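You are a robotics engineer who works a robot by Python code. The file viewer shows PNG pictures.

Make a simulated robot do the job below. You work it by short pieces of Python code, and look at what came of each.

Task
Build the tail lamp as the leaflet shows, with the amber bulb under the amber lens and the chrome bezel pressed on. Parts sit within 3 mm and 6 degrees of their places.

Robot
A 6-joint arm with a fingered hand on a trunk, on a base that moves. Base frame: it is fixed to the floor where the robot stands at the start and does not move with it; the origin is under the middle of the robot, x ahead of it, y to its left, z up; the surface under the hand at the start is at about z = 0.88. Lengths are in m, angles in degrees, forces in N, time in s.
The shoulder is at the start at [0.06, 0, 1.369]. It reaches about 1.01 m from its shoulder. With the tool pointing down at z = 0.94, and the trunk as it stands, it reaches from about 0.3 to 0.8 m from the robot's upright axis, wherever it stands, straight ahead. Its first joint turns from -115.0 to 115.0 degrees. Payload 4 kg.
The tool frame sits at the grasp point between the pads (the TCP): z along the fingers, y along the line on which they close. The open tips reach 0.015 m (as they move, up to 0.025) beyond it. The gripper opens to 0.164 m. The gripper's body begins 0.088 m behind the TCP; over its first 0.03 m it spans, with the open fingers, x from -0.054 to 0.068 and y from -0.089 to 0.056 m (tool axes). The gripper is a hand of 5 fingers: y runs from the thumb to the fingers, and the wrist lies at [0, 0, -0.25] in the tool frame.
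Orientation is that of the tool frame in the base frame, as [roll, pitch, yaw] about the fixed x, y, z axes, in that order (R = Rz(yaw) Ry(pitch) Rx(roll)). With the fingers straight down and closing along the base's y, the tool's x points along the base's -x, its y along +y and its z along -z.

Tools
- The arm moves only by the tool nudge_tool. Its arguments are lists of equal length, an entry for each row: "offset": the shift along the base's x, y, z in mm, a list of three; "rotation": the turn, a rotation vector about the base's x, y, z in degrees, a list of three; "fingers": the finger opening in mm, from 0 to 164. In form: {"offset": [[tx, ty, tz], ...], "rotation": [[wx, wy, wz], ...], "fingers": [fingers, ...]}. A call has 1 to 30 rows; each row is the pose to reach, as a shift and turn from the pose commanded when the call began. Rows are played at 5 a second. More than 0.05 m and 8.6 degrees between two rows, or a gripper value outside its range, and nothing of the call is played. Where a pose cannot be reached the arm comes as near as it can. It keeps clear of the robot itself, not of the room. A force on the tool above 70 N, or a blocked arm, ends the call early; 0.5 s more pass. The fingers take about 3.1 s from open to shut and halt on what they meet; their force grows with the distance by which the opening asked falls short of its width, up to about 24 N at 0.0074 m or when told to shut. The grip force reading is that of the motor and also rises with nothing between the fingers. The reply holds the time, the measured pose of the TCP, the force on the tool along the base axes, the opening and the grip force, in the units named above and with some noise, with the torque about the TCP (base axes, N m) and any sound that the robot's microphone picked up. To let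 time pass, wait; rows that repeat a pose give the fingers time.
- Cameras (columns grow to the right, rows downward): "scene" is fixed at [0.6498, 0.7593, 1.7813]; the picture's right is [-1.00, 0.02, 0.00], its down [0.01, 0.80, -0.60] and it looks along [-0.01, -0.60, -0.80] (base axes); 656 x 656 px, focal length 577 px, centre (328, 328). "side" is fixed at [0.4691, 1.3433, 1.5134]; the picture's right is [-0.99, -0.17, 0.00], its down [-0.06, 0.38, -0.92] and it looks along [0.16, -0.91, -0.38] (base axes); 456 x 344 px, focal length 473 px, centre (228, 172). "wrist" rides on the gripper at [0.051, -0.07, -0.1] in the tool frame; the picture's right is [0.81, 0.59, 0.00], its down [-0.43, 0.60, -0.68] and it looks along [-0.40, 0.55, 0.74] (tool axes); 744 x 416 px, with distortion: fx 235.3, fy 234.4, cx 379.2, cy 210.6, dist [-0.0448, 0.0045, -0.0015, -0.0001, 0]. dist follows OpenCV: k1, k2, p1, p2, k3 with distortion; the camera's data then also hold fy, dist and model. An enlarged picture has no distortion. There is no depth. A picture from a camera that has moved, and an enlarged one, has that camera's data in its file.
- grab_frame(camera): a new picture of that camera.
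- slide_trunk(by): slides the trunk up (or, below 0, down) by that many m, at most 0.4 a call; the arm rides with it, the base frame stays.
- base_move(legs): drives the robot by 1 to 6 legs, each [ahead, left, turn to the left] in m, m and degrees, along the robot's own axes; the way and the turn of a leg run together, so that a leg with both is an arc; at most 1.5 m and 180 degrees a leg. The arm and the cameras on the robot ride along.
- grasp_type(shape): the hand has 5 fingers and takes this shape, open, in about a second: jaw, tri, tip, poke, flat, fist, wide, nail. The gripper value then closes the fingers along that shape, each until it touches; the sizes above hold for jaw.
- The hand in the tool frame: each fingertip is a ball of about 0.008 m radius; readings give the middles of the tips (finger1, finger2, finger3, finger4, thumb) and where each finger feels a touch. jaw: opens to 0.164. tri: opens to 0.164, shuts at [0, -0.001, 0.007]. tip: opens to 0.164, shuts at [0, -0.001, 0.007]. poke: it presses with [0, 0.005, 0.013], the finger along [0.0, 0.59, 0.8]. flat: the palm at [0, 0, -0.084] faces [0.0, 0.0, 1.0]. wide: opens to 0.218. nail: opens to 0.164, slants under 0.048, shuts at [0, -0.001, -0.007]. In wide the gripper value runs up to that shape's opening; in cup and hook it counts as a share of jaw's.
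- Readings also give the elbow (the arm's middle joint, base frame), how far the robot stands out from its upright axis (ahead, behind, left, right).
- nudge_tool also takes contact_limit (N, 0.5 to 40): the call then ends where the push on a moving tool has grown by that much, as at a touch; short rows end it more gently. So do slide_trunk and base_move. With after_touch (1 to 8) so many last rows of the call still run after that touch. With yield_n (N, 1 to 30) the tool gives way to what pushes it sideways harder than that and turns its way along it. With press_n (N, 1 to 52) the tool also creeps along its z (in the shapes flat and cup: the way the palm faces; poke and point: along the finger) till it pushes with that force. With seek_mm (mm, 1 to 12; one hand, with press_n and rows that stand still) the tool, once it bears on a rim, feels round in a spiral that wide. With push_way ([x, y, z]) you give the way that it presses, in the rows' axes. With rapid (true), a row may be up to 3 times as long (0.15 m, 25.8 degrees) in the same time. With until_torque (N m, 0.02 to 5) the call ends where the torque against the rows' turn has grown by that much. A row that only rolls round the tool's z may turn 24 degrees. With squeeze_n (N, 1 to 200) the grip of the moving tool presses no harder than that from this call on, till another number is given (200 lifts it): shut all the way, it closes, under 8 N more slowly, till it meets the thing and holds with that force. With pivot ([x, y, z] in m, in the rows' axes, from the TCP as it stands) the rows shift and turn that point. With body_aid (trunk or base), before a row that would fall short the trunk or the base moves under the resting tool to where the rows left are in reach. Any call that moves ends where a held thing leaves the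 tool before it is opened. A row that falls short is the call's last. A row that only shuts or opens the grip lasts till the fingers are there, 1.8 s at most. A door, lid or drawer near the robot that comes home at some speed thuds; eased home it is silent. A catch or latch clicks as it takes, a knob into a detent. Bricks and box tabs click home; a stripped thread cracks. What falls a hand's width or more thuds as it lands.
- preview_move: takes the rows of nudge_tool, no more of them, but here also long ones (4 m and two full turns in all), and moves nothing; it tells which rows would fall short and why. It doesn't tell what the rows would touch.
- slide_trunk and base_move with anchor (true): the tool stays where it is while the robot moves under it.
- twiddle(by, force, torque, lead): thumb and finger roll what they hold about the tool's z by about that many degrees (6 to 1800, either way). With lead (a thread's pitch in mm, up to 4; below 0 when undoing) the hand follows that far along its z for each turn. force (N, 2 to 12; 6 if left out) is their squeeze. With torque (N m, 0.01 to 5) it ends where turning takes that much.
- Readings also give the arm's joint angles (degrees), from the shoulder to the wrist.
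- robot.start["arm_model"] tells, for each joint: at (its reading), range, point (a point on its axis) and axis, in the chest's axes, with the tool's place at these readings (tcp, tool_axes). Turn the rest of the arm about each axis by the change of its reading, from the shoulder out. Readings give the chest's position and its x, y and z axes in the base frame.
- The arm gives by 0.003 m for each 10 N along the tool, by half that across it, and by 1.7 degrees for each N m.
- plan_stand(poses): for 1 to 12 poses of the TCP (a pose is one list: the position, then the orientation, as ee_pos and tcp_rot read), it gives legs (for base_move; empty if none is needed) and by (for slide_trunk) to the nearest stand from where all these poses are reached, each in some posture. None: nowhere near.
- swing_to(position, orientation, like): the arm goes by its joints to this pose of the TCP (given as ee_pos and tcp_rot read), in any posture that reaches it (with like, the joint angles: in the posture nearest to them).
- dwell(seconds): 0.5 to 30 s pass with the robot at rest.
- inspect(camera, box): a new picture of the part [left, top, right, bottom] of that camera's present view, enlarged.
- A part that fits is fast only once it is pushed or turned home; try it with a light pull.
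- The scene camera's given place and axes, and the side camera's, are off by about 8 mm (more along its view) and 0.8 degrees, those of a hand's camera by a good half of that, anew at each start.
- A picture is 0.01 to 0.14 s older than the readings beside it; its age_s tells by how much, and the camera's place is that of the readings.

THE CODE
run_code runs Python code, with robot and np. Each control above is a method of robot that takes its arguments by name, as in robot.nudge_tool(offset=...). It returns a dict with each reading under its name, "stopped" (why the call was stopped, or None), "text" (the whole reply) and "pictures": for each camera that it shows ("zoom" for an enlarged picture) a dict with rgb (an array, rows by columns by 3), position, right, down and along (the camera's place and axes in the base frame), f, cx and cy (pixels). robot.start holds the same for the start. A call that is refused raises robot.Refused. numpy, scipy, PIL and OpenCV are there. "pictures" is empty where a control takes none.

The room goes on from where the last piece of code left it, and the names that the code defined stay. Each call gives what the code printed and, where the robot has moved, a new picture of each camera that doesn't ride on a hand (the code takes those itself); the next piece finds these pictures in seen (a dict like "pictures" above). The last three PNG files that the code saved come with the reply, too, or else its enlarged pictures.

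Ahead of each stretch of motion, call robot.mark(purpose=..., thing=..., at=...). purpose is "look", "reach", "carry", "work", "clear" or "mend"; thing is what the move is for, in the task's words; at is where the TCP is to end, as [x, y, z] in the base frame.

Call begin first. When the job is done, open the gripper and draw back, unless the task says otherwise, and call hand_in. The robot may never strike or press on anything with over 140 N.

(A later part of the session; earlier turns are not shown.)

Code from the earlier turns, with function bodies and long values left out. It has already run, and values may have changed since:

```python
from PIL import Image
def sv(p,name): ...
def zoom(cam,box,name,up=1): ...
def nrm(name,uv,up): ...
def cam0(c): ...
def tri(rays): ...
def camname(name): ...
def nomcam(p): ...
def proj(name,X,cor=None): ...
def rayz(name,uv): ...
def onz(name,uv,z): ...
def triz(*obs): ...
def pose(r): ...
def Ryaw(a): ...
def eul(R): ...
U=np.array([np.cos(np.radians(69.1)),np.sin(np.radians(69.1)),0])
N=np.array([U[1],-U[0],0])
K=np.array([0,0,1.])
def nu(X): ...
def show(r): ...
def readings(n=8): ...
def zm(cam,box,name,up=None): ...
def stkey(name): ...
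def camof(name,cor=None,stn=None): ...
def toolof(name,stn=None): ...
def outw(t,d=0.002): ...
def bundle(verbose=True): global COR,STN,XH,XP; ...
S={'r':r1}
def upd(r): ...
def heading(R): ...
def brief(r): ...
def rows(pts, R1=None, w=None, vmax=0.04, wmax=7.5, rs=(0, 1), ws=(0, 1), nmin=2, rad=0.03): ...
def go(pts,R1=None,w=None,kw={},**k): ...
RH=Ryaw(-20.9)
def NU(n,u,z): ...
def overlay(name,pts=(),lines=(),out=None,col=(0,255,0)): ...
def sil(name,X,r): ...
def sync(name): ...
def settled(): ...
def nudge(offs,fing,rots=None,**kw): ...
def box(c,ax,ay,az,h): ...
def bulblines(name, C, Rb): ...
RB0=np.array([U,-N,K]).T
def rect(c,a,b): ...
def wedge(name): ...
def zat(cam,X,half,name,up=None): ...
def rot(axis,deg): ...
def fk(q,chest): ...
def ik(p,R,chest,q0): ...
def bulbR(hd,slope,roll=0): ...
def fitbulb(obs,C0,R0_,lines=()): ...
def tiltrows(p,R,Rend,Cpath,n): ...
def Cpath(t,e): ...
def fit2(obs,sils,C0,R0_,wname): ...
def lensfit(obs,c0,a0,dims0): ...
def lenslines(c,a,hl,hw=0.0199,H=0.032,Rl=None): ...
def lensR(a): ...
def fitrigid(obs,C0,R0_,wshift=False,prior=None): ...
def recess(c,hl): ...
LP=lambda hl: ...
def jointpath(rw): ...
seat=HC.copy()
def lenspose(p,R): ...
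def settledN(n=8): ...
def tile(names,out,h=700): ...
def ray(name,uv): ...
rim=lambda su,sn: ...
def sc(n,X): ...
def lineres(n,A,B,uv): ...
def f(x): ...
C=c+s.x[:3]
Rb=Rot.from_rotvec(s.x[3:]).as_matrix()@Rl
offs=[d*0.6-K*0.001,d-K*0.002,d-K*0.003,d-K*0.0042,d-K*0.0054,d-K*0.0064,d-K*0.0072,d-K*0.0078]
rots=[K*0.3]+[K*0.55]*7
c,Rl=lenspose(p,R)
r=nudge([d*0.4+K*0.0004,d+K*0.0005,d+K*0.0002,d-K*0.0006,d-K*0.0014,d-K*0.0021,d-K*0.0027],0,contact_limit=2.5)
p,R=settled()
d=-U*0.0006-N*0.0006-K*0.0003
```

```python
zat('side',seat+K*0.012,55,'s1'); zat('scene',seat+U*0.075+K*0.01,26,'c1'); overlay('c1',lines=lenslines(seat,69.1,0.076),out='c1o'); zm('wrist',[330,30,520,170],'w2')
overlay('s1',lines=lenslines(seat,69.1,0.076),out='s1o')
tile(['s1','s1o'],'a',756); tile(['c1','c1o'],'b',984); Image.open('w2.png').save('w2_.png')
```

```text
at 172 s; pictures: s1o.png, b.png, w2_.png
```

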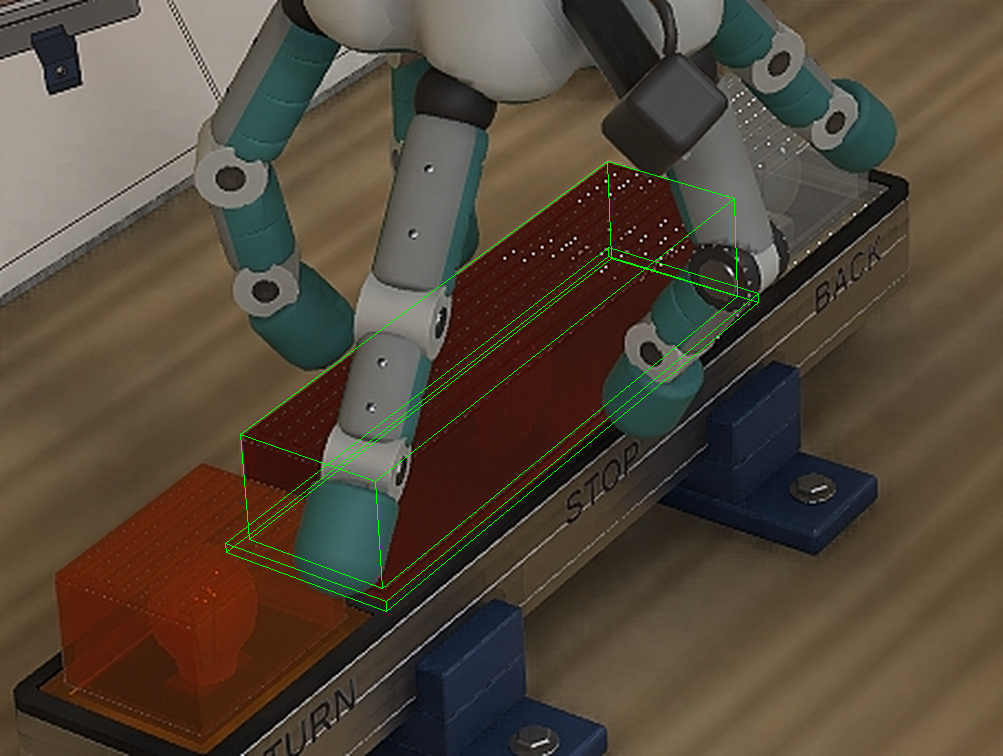

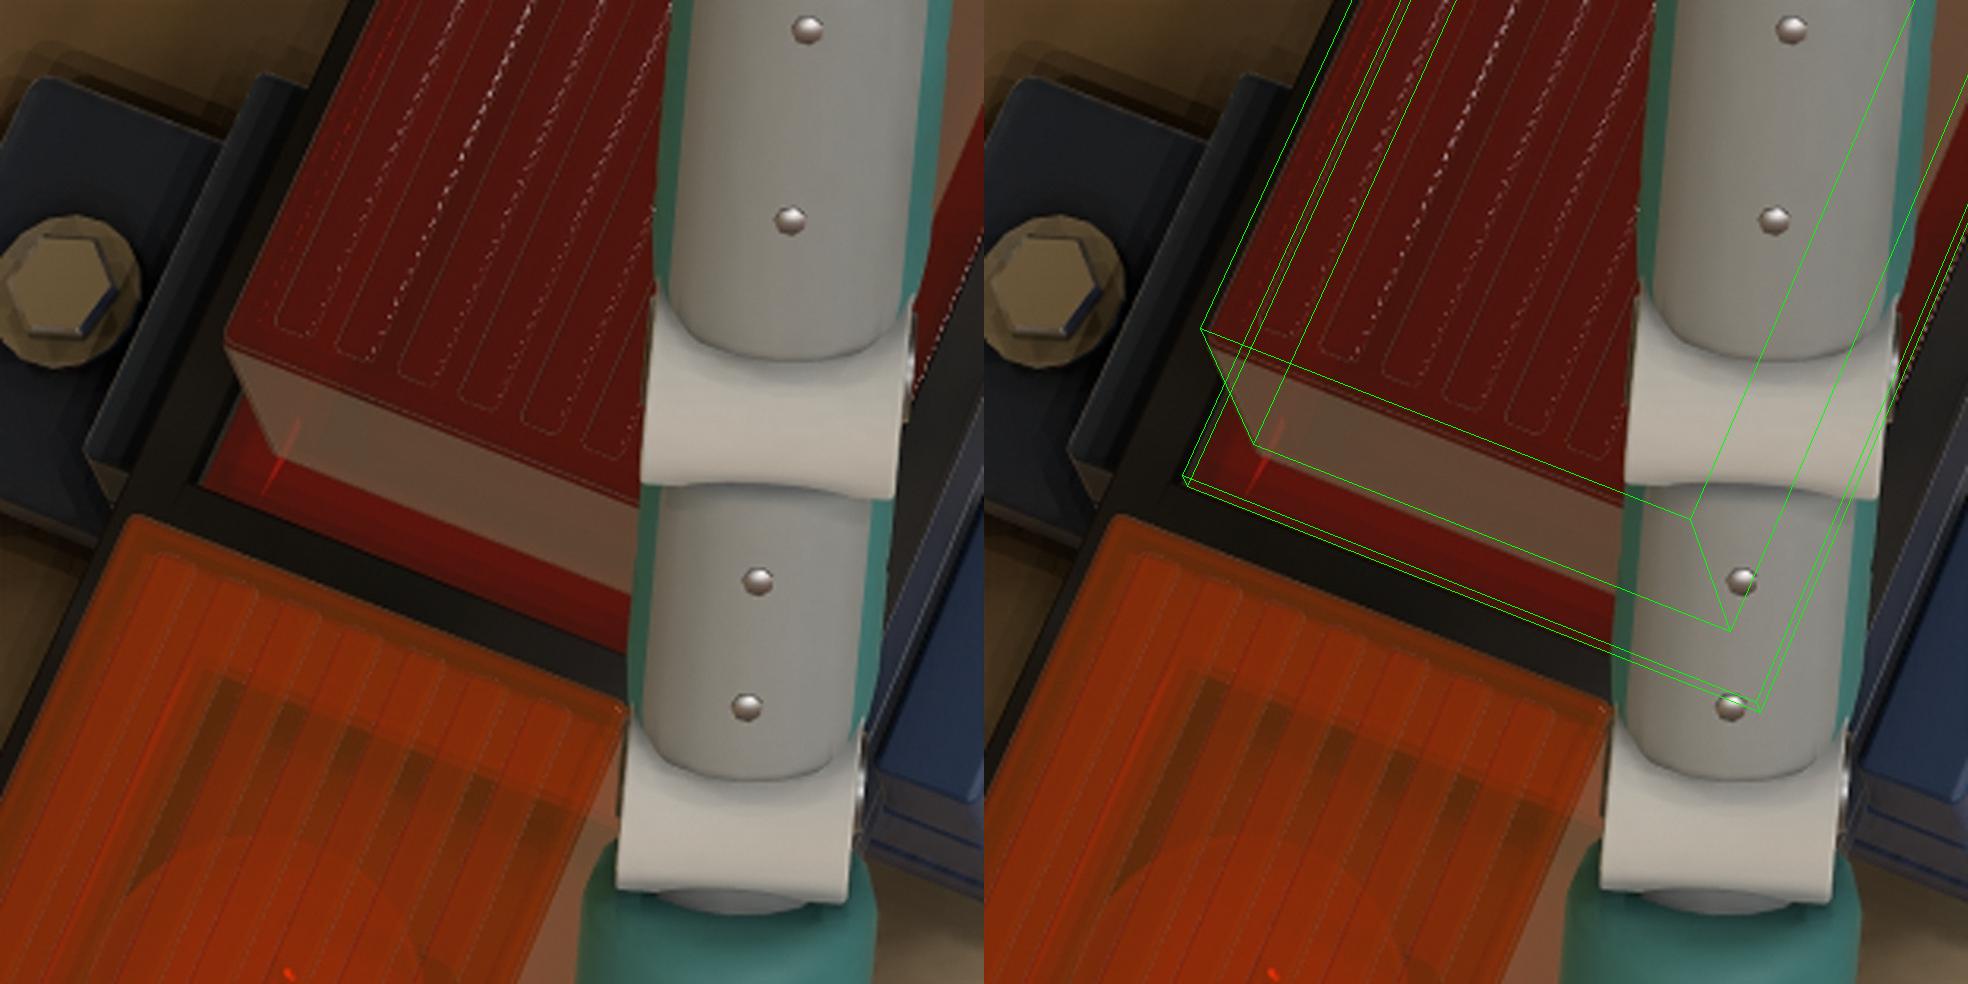

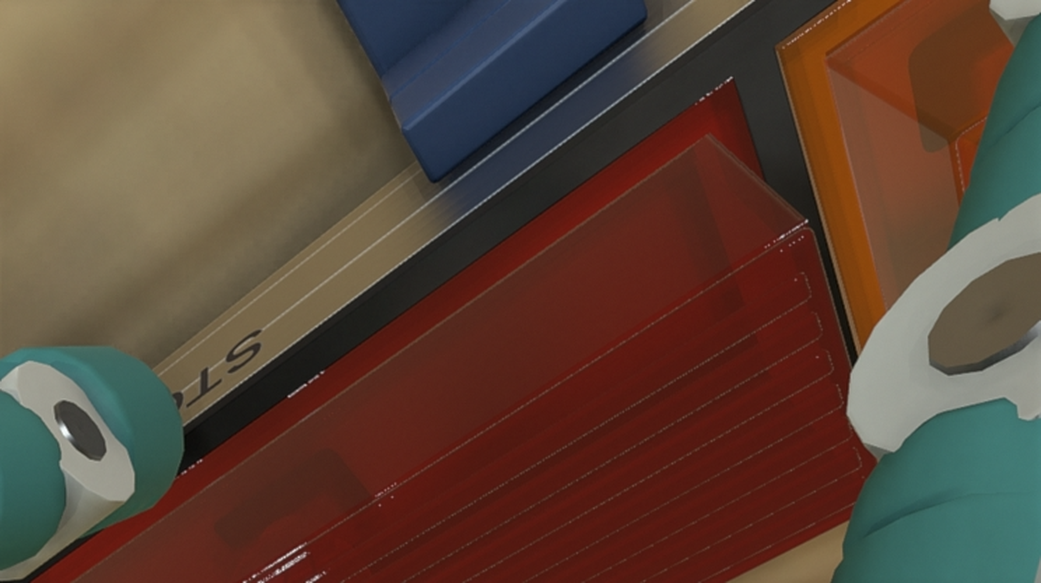

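```python
zm('scene',[40,340,220,520],'l1'); zm('side',[40,190,180,270],'l2'); zat('side',NU(0.6744,0.3007,0.895),36,'b1')
```

```text
at 172 s; pictures: l1.png, l2.png, b1.png
```

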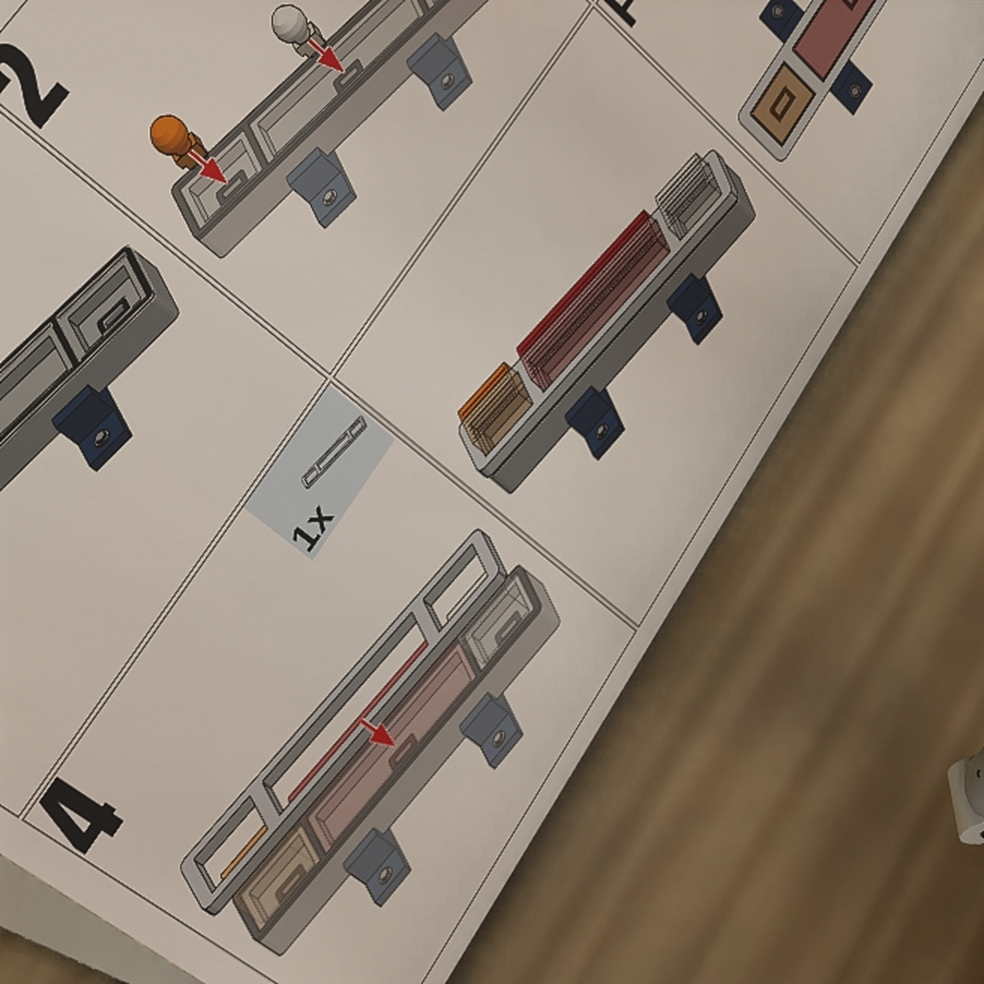

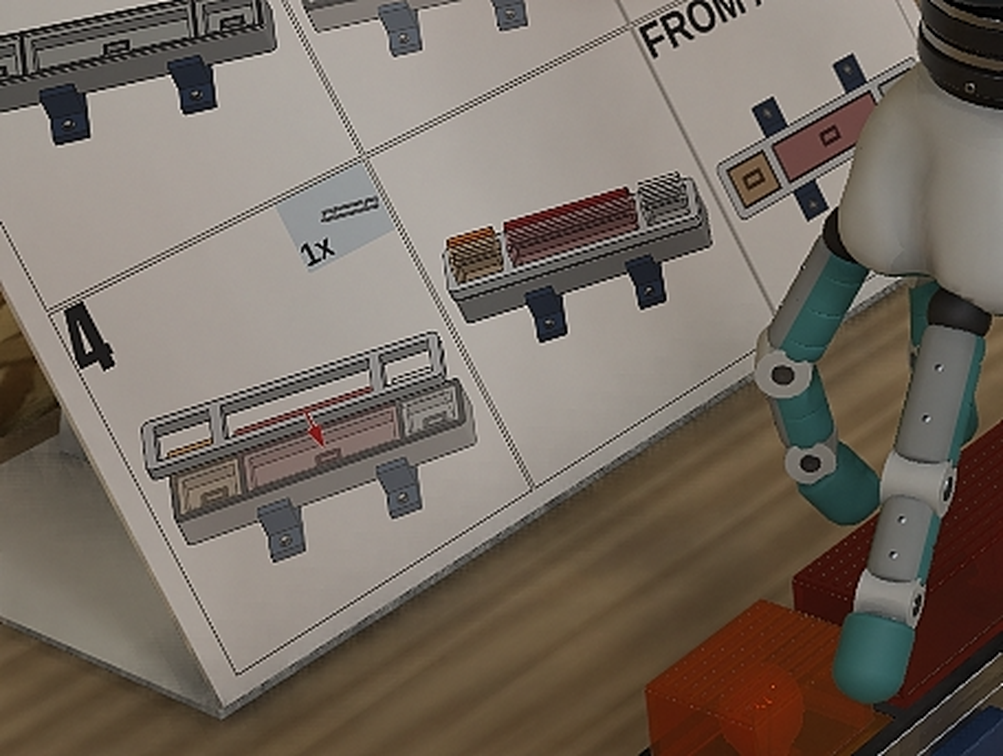

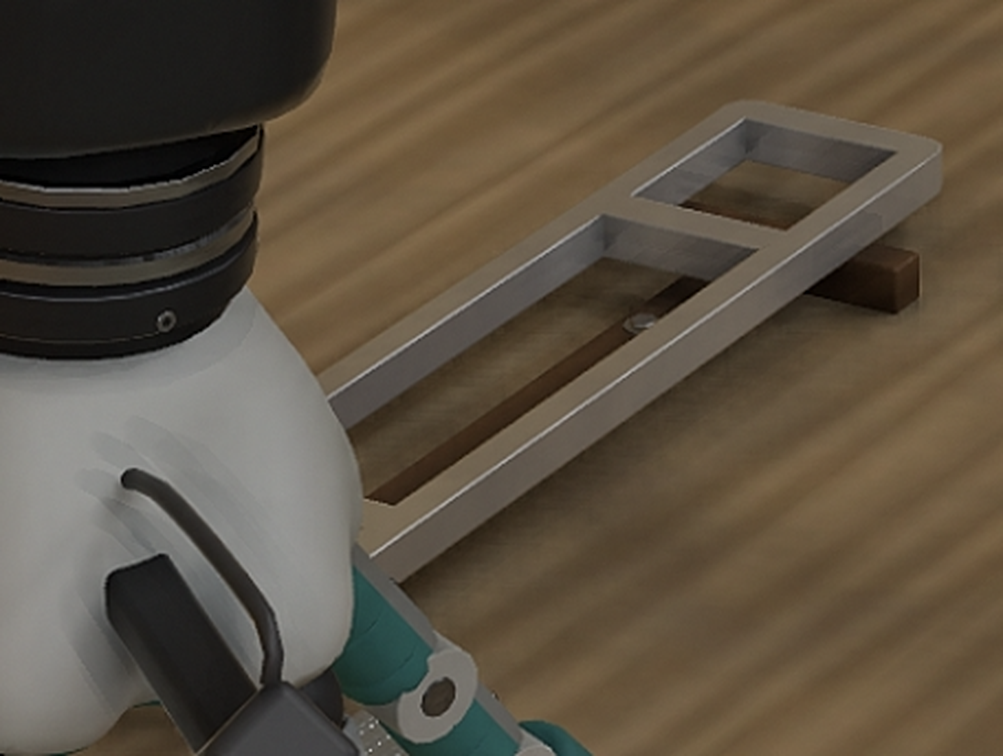

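```python
p,R=settled(); S['p'],S['R']=p,R
BZ=NU(0.6744,0.3007,0.901)
H=BZ-N*0.017+K*0.075
robot.mark(purpose='reach',thing='chrome bezel',at=(BZ-N*0.017+K*0.001).tolist())
p1=p+K*0.075
rw=rows([p1,NU(0.62,0.40,1.03),H],RH,150,rs=(0.05,0.5),ws=(0.2,0.95),rad=0.04)
print(robot.preview_move(**rw)['text'][:300])
r=go([p1,NU(0.62,0.40,1.03),H],RH,150,rs=(0.05,0.5),ws=(0.2,0.95),rad=0.04)
r=robot.grasp_type(shape='jaw'); S['w']=164; S['r']=r; brief(r)
p,R=settled()
r=robot.grab_frame(camera='wrist'); Image.fromarray(r['pictures']['wrist']['rgb']).resize((1488,832),Image.LANCZOS).save('w1.png')
zat('side',seat+K*0.012,75,'s1'); zat('scene',seat+K*0.012,110,'c1')
```

```text
settled nu [0.5302 0.6808 0.9592] head -20.56 tilt [ 6.56 -2.5 ]
every row is in reach
fingertips at the last pose, as now bent (base frame): [[0.726, 0.162, 0.984], [0.761, 0.057, 0.969], [0.744, 0.012, 0.969], [0.648, -0.043, 0.984], [0.682, 0.062, 0.969]]
t: 176.5 | ee_pos: [0.7217, 0.0463, 0.9752] | tcp_rot: [179.7, -0.3, 69.3] | wrist_force: [0.2, -0.3, -0.3] | ft_torque: [0.01, 0.04, 0.0] | width: 0.1495 | grasp_force: 0.1 | fingertips: [[0.1119, -0.037, -0.0101], [0.0483, 0.0668, 0.0068], [-0.0485, 0.0666, 0.0066], [-0.111, -0.0362, -0.0106], [0.0007, -0.0828, 0.0075]] | stops so far: 1
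   nu [0.6577 0.3007 0.9752] head -20.70 tilt [0.39 0.17] F nu [ 0.3 -0.2 -0.3]
   rows 15 err mm [ 0.3 -0.1 -0.8]
t: 177.4 | ee_pos: [0.7216, 0.0462, 0.9752] | tcp_rot: [179.7, -0.3, 69.3] | wrist_force: [-0.2, 0.6, 0.0] | ft_torque: [-0.01, 0.03, 0.0] | width: 0.1639 | grasp_force: 0.0 | fingertips: [[0.0838, -0.027, 0.0089], [0.0521, 0.0734, 0.0069], [-0.0534, 0.073, 0.0057], [-0.0836, -0.0274, 0.0085], [0.0, -0.0899, 0.006]] | stops so far: 1
   nu [0.6576 0.3006 0.9752] head -20.70 tilt [0.39 0.17] F nu [-0.4  0.5  0. ]
   settled nu [0.6585 0.2997 0.975 ] head -20.71 tilt [0.43 0.09]
at 177 s; pictures: scene, side, w1.png, s1.png, c1.png
```

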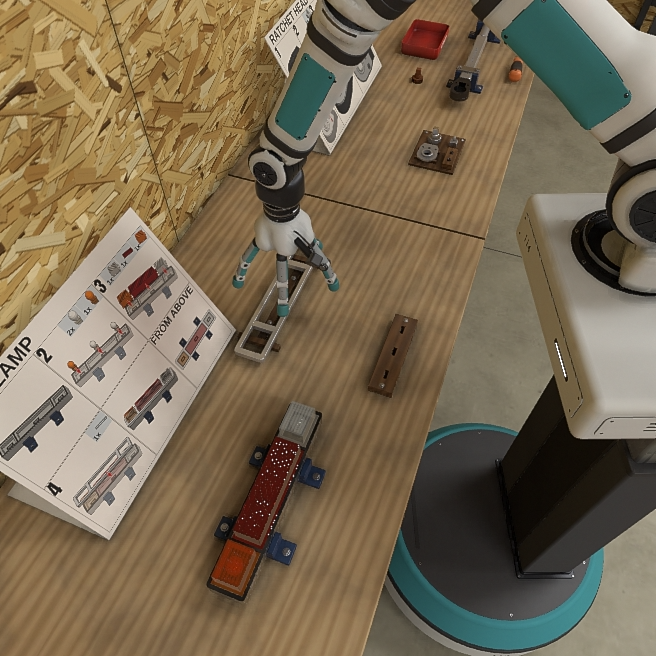

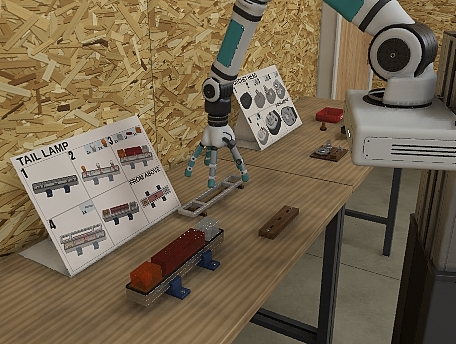

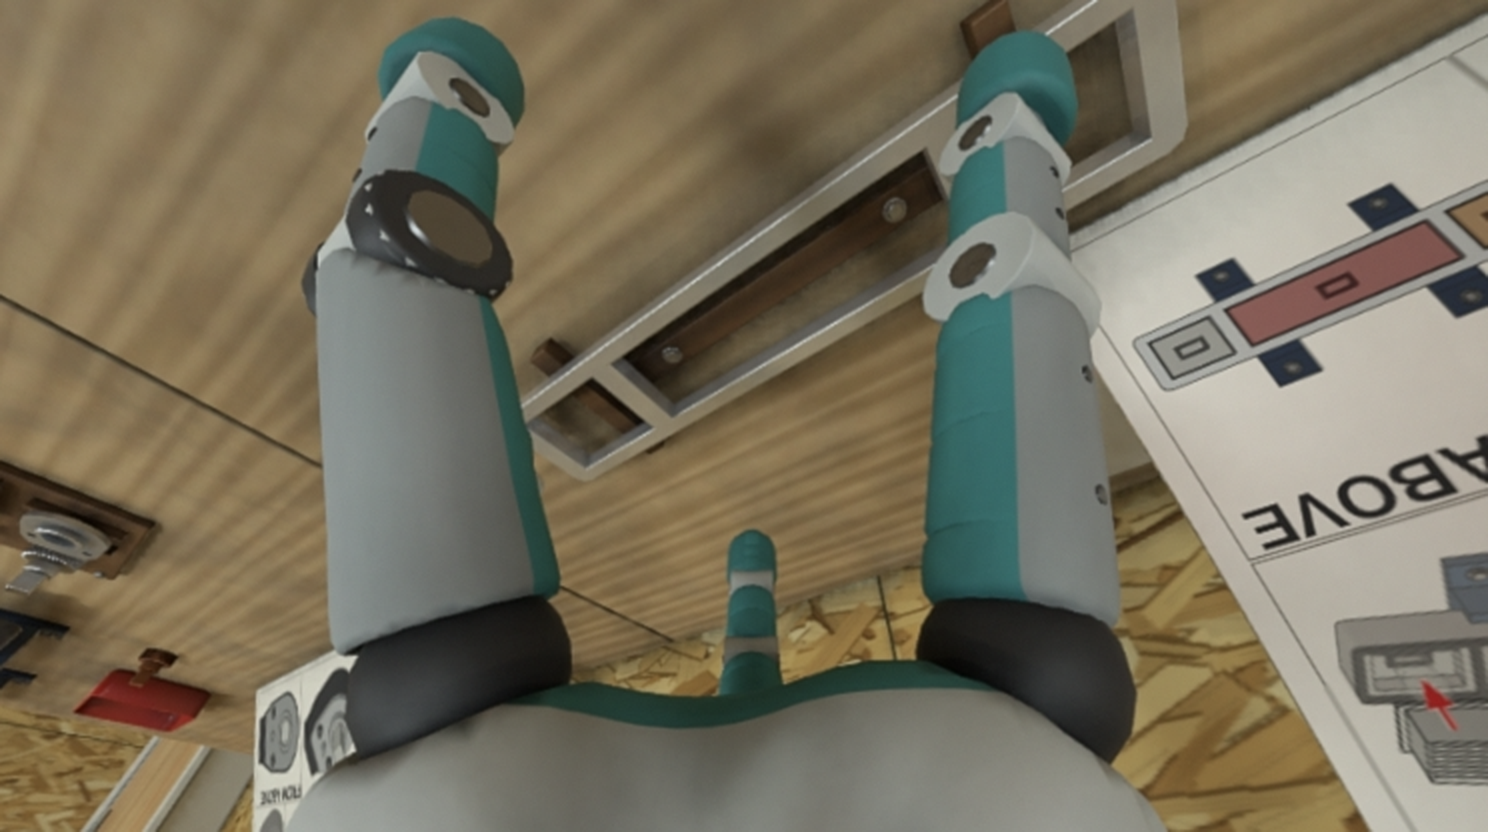

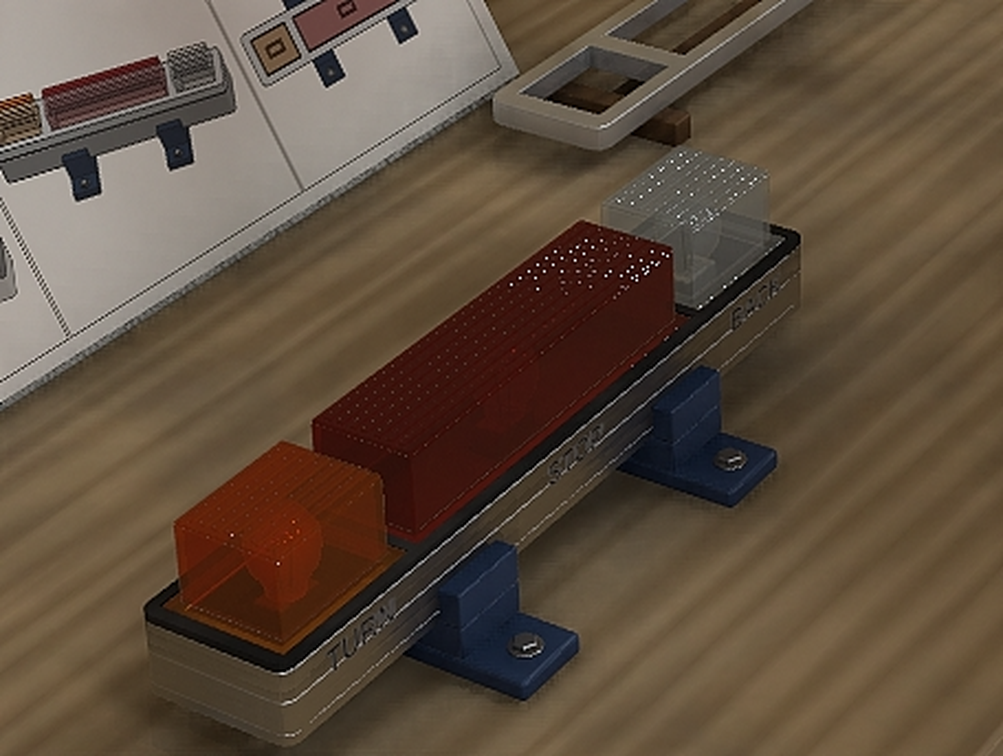

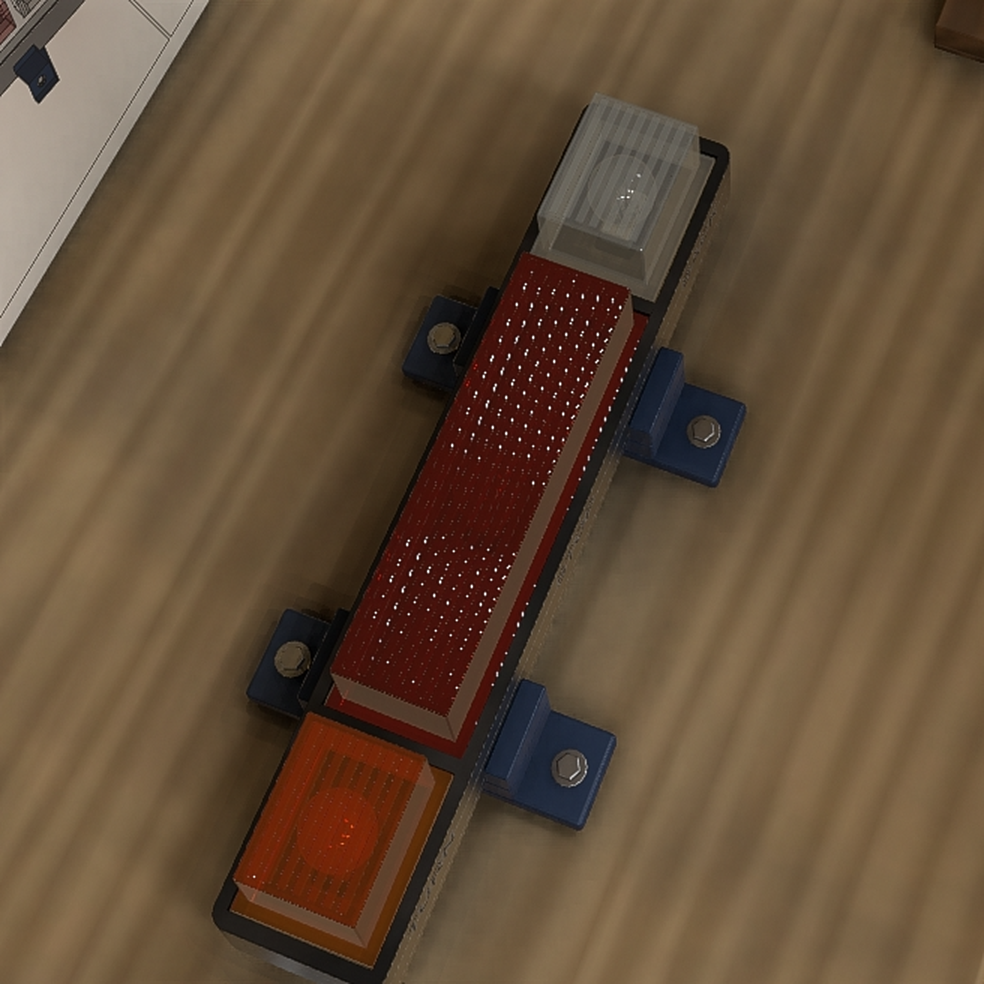

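```python
def bezlines(C,Rb,hw=0.0305,hl=0.1525,th=0.011,ww=0.02125,a=0.0773,b=0.0887,e=0.1428):
    # C = centre of the top face
    def R4(x0,x1,h,z): return [C+Rb@np.array(q) for q in [(x0,-h,z),(x1,-h,z),(x1,h,z),(x0,h,z),(x0,-h,z)]]
    return [R4(-hl,hl,hw,0),R4(-hl,hl,hw,-th),R4(-a,a,ww,0),R4(b,e,ww,0),R4(-e,-b,ww,0)]
Lb=bezlines(BZ,RB0)
zat('side',BZ+U*0.11,20,'b1'); overlay('b1',lines=Lb,out='b1o')
zat('side',BZ-U*0.11,20,'b2'); overlay('b2',lines=Lb,out='b2o')
zm('wrist',[255,150,375,250],'b3'); overlay('b3',lines=Lb,out='b3o')
tile(['b1','b1o'],'t1',756); tile(['b2','b2o'],'t2',756); tile(['b3','b3o'],'t3',583)
```

```text
at 177 s; pictures: b2o.png, b3.png, b3o.png
```

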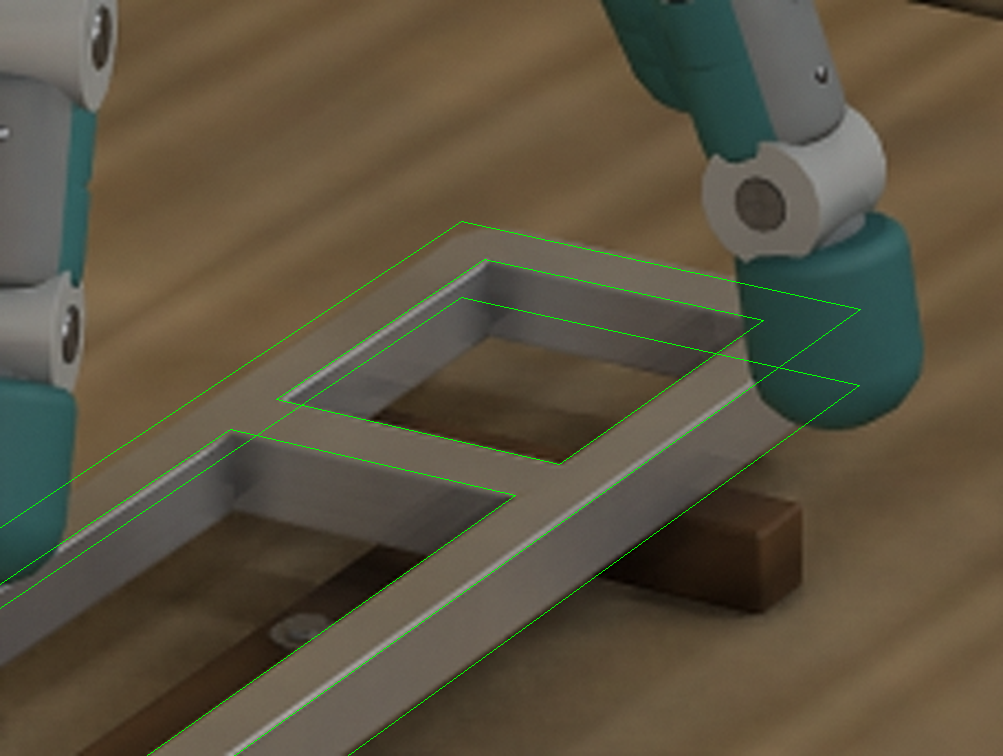

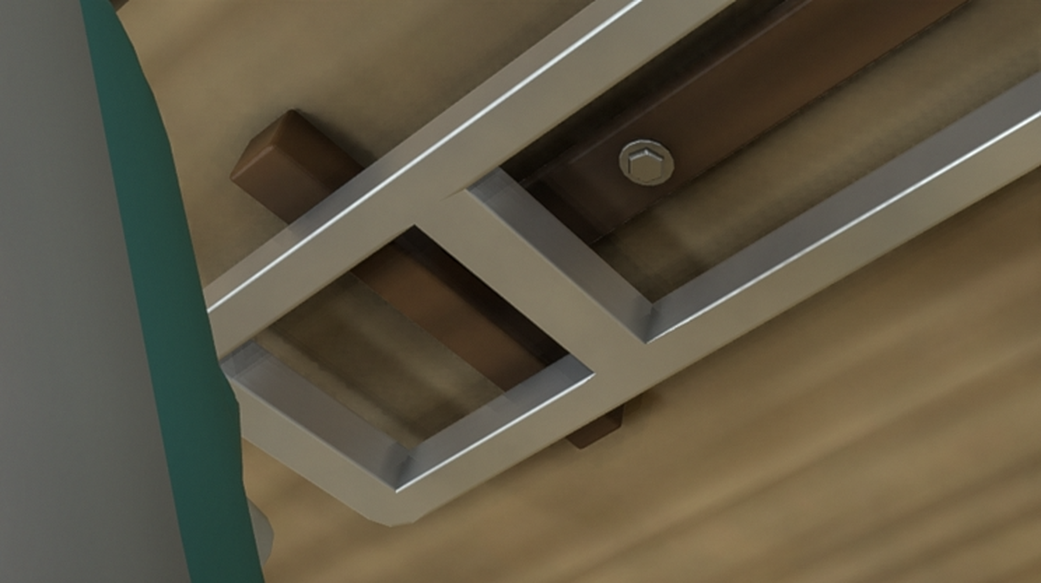

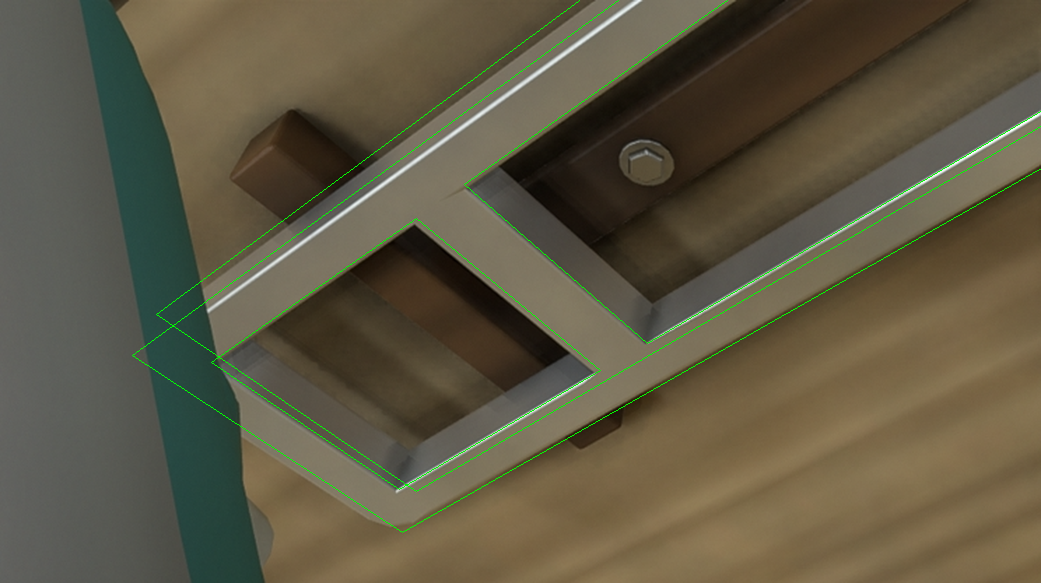

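```python
G=BZ-N*0.0168+K*0.0025
S['p'],S['R']=(p+pose(S['r'])[0])/2,R
robot.mark(purpose='reach',thing='chrome bezel',at=G.tolist())
r=go([G],RH,150,vmax=0.02)
p,R=settled(); print(r.get('touch'))
for t in r['fingertips']: print(((nu(p+R@np.array(t))-nu(BZ))*1000).round(1))
zat('side',BZ,45,'b1'); zat('scene',BZ,70,'c1')
```

```text
t: 179.1 | ee_pos: [0.7207, 0.0477, 0.9044] | tcp_rot: [-179.4, 0.0, 68.9] | wrist_force: [-0.1, -0.3, 0.9] | ft_torque: [0.0, 0.03, -0.03] | width: 0.1509 | grasp_force: 0.2 | fingertips: [[0.0769, -0.0249, 0.0066], [0.0477, 0.0666, 0.0077], [-0.0484, 0.0656, 0.0078], [-0.0766, -0.0256, 0.0072], [-0.0005, -0.0818, 0.0076]] | stops so far: 1
   nu [0.6563 0.3017 0.9044] head -21.10 tilt [-0.56  0.22] F nu [ 0.  -0.3  0.9]
   rows 6 err mm [-0.9  1.4  0.9]
   settled nu [0.6571 0.3008 0.9044] head -21.21 tilt [-0.47  0.19]
None
[-41.8  77.1  -3. ]
[49.5 47.4 -4.9]
[ 48.  -48.7  -5. ]
[-43.4 -76.4  -3.6]
[-99.2   0.   -3.5]
at 179 s; pictures: scene, side, b1.png, c1.png
```

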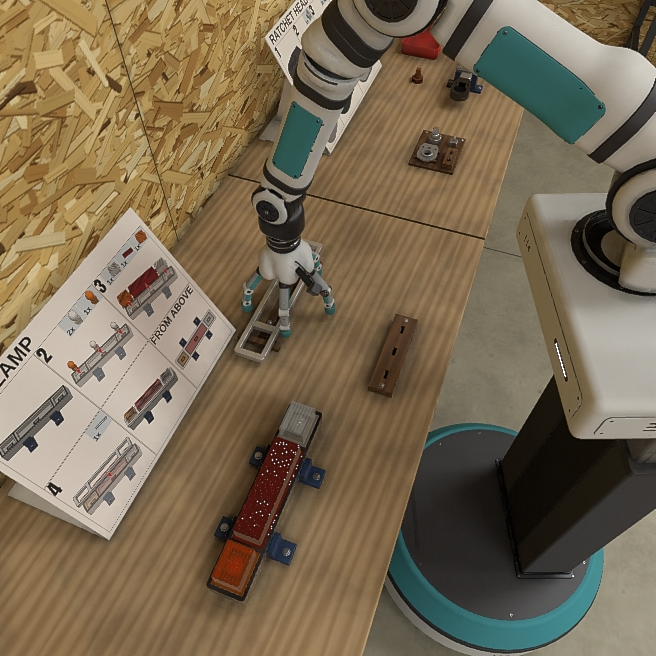

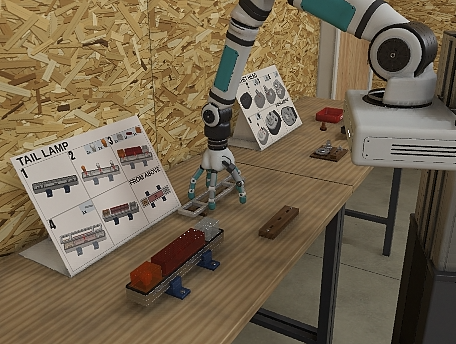

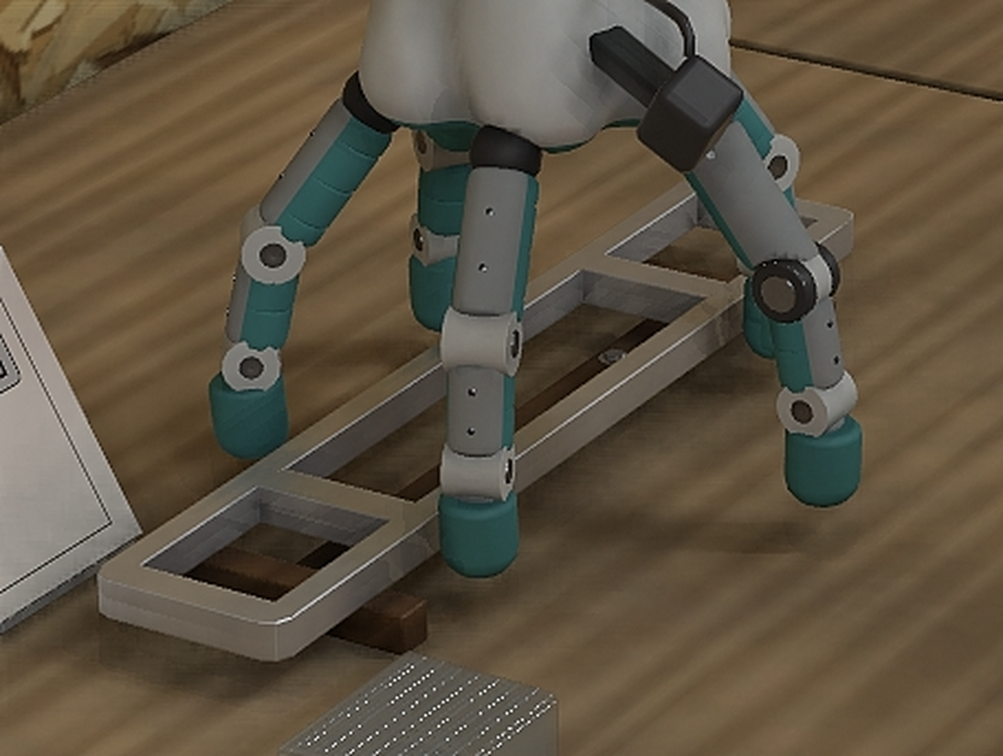

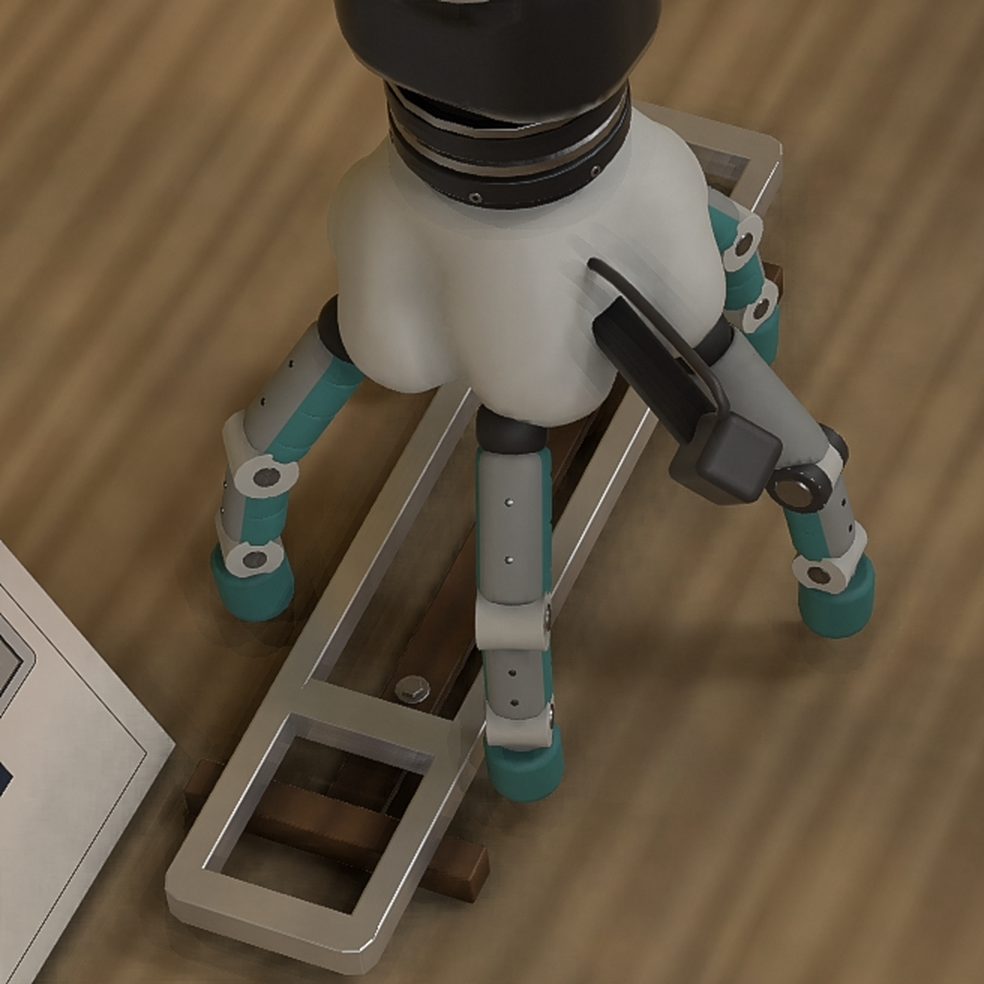

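```python
S['p'],S['R']=p,R
d=-K*0.001+N*0.0004
r=nudge([d,d,d],[132,0,0],squeeze_n=10)
print(r['text'][-400:])
p,R=settled()
zat('side',BZ,45,'b1'); overlay('b1',lines=bezlines(BZ,RB0,hw=0.03),out='b1o'); zat('scene',BZ,70,'c1')
```

```text
t: 185.0 | ee_pos: [0.7204, 0.0476, 0.9039] | tcp_rot: [-179.4, 0.0, 68.9] | wrist_force: [0.1, -0.3, -0.1] | mean force: [-0.92, 0.24, 0.5] | ft_torque: [0.05, -0.02, 0.01] | width: 0.0476 | grasp_force: 0.1 | fingertips: [[0.0288, -0.0122, 0.0084], [0.0403, 0.0601, 0.007], [-0.0393, 0.0589, 0.0065], [-0.0295, -0.013, 0.0076], [-0.0006, -0.0151, 0.0083]] | touch: [[0.0294, -0.0062, 0.0076], [0.0405, 0.0534, 0.0077], [-0.0388, 0.0521, 0.0065], [-0.0292, -0.006, 0.0077], -] | stops so far: 1
   nu [0.656  0.3015 0.9039] head -21.10 tilt [-0.56  0.22] F nu [ 0.2 -0.2 -0.1]
.6, 58.5, 0.0, 100.8, 0.0, 21.1, -5.6]
elbow: [0.56, 0.1293, 1.5203]
joints allow a turn about the tool's z of: [170.0, -160.0]
trunk travel left (down, up): [-0.897, 0.093]
robot x, y, heading: [0.2132, 0.2738, -0.0]
stands out: [0.597, 0.322, 0.309, 0.309]
chest position: [0.2158, 0.2707, 1.3682]
chest axes: [[1.0, -0.0019, -0.0015], [0.0019, 1.0, 0.0001], [0.0015, -0.0001, 1.0]]
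stops so far: 1
   settled nu [0.6569 0.3005 0.9038] head -21.17 tilt [-0.46  0.24]
at 186 s; pictures: scene, side, b1.png, b1o.png, c1.png
```

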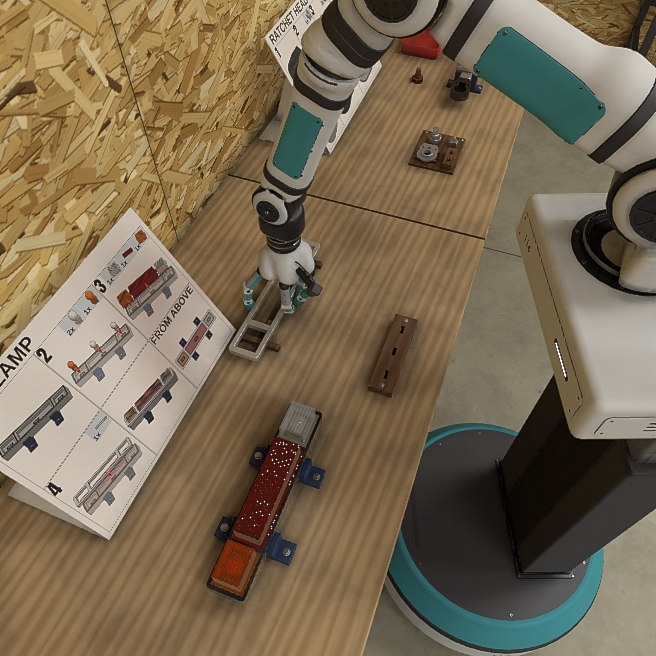

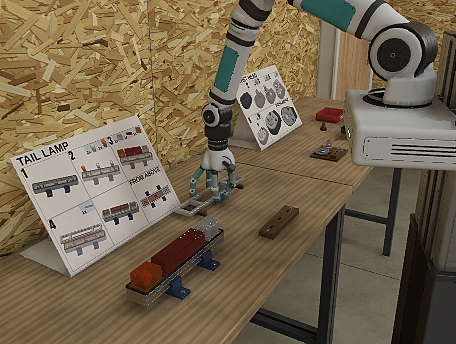

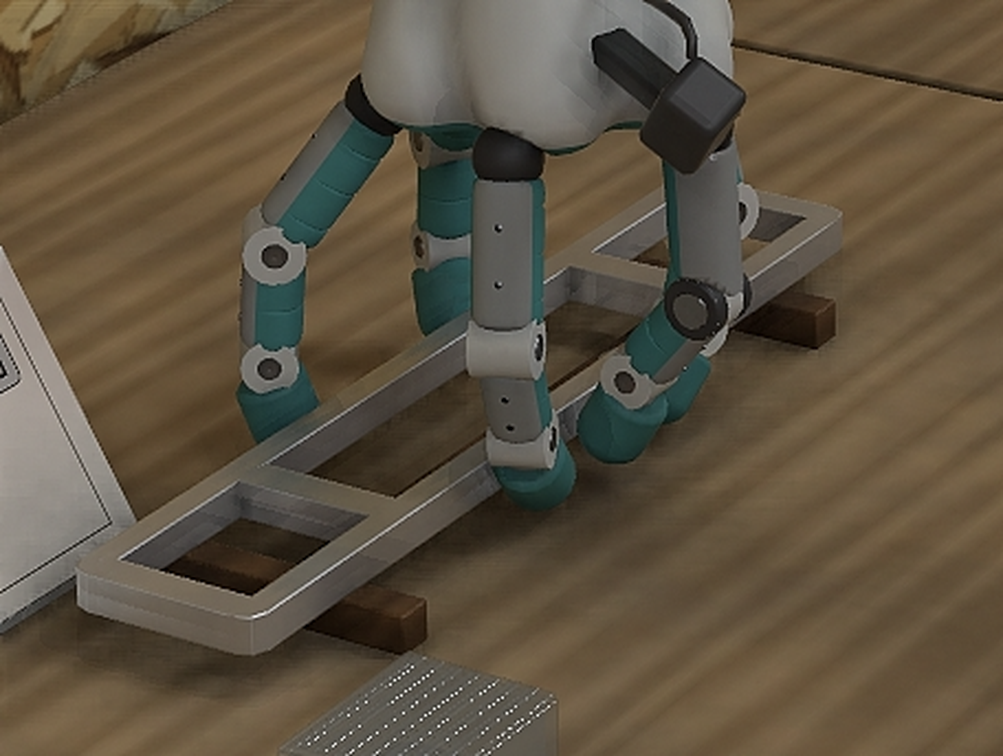

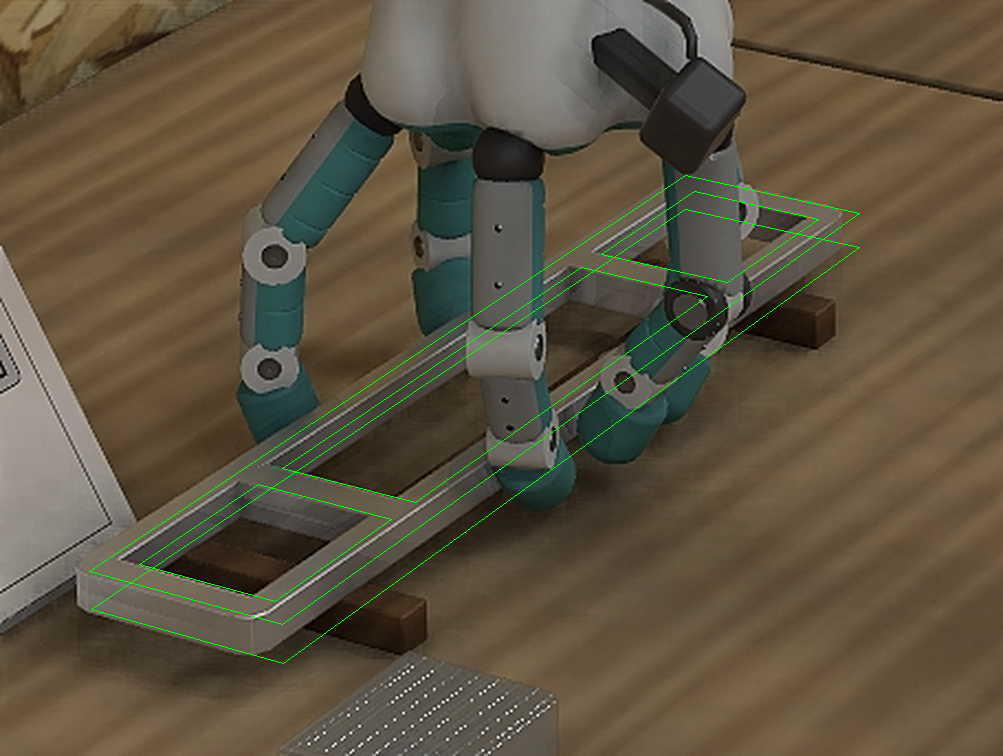

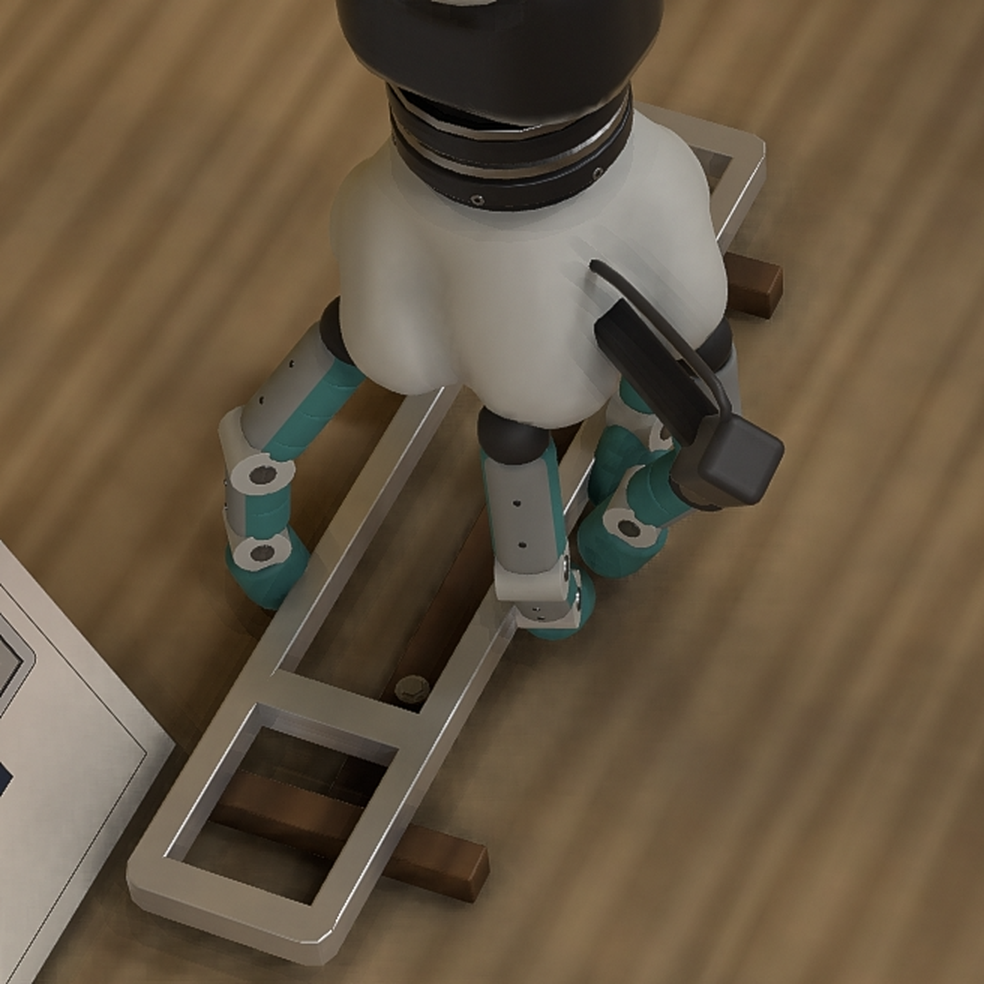

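```python
r=robot.grab_frame(camera='wrist'); print(r['text']); Image.fromarray(r['pictures']['wrist']['rgb']).resize((1488,832),Image.LANCZOS).save('w1.png')
```

```text
taken
at 188 s; pictures: w1.png
```

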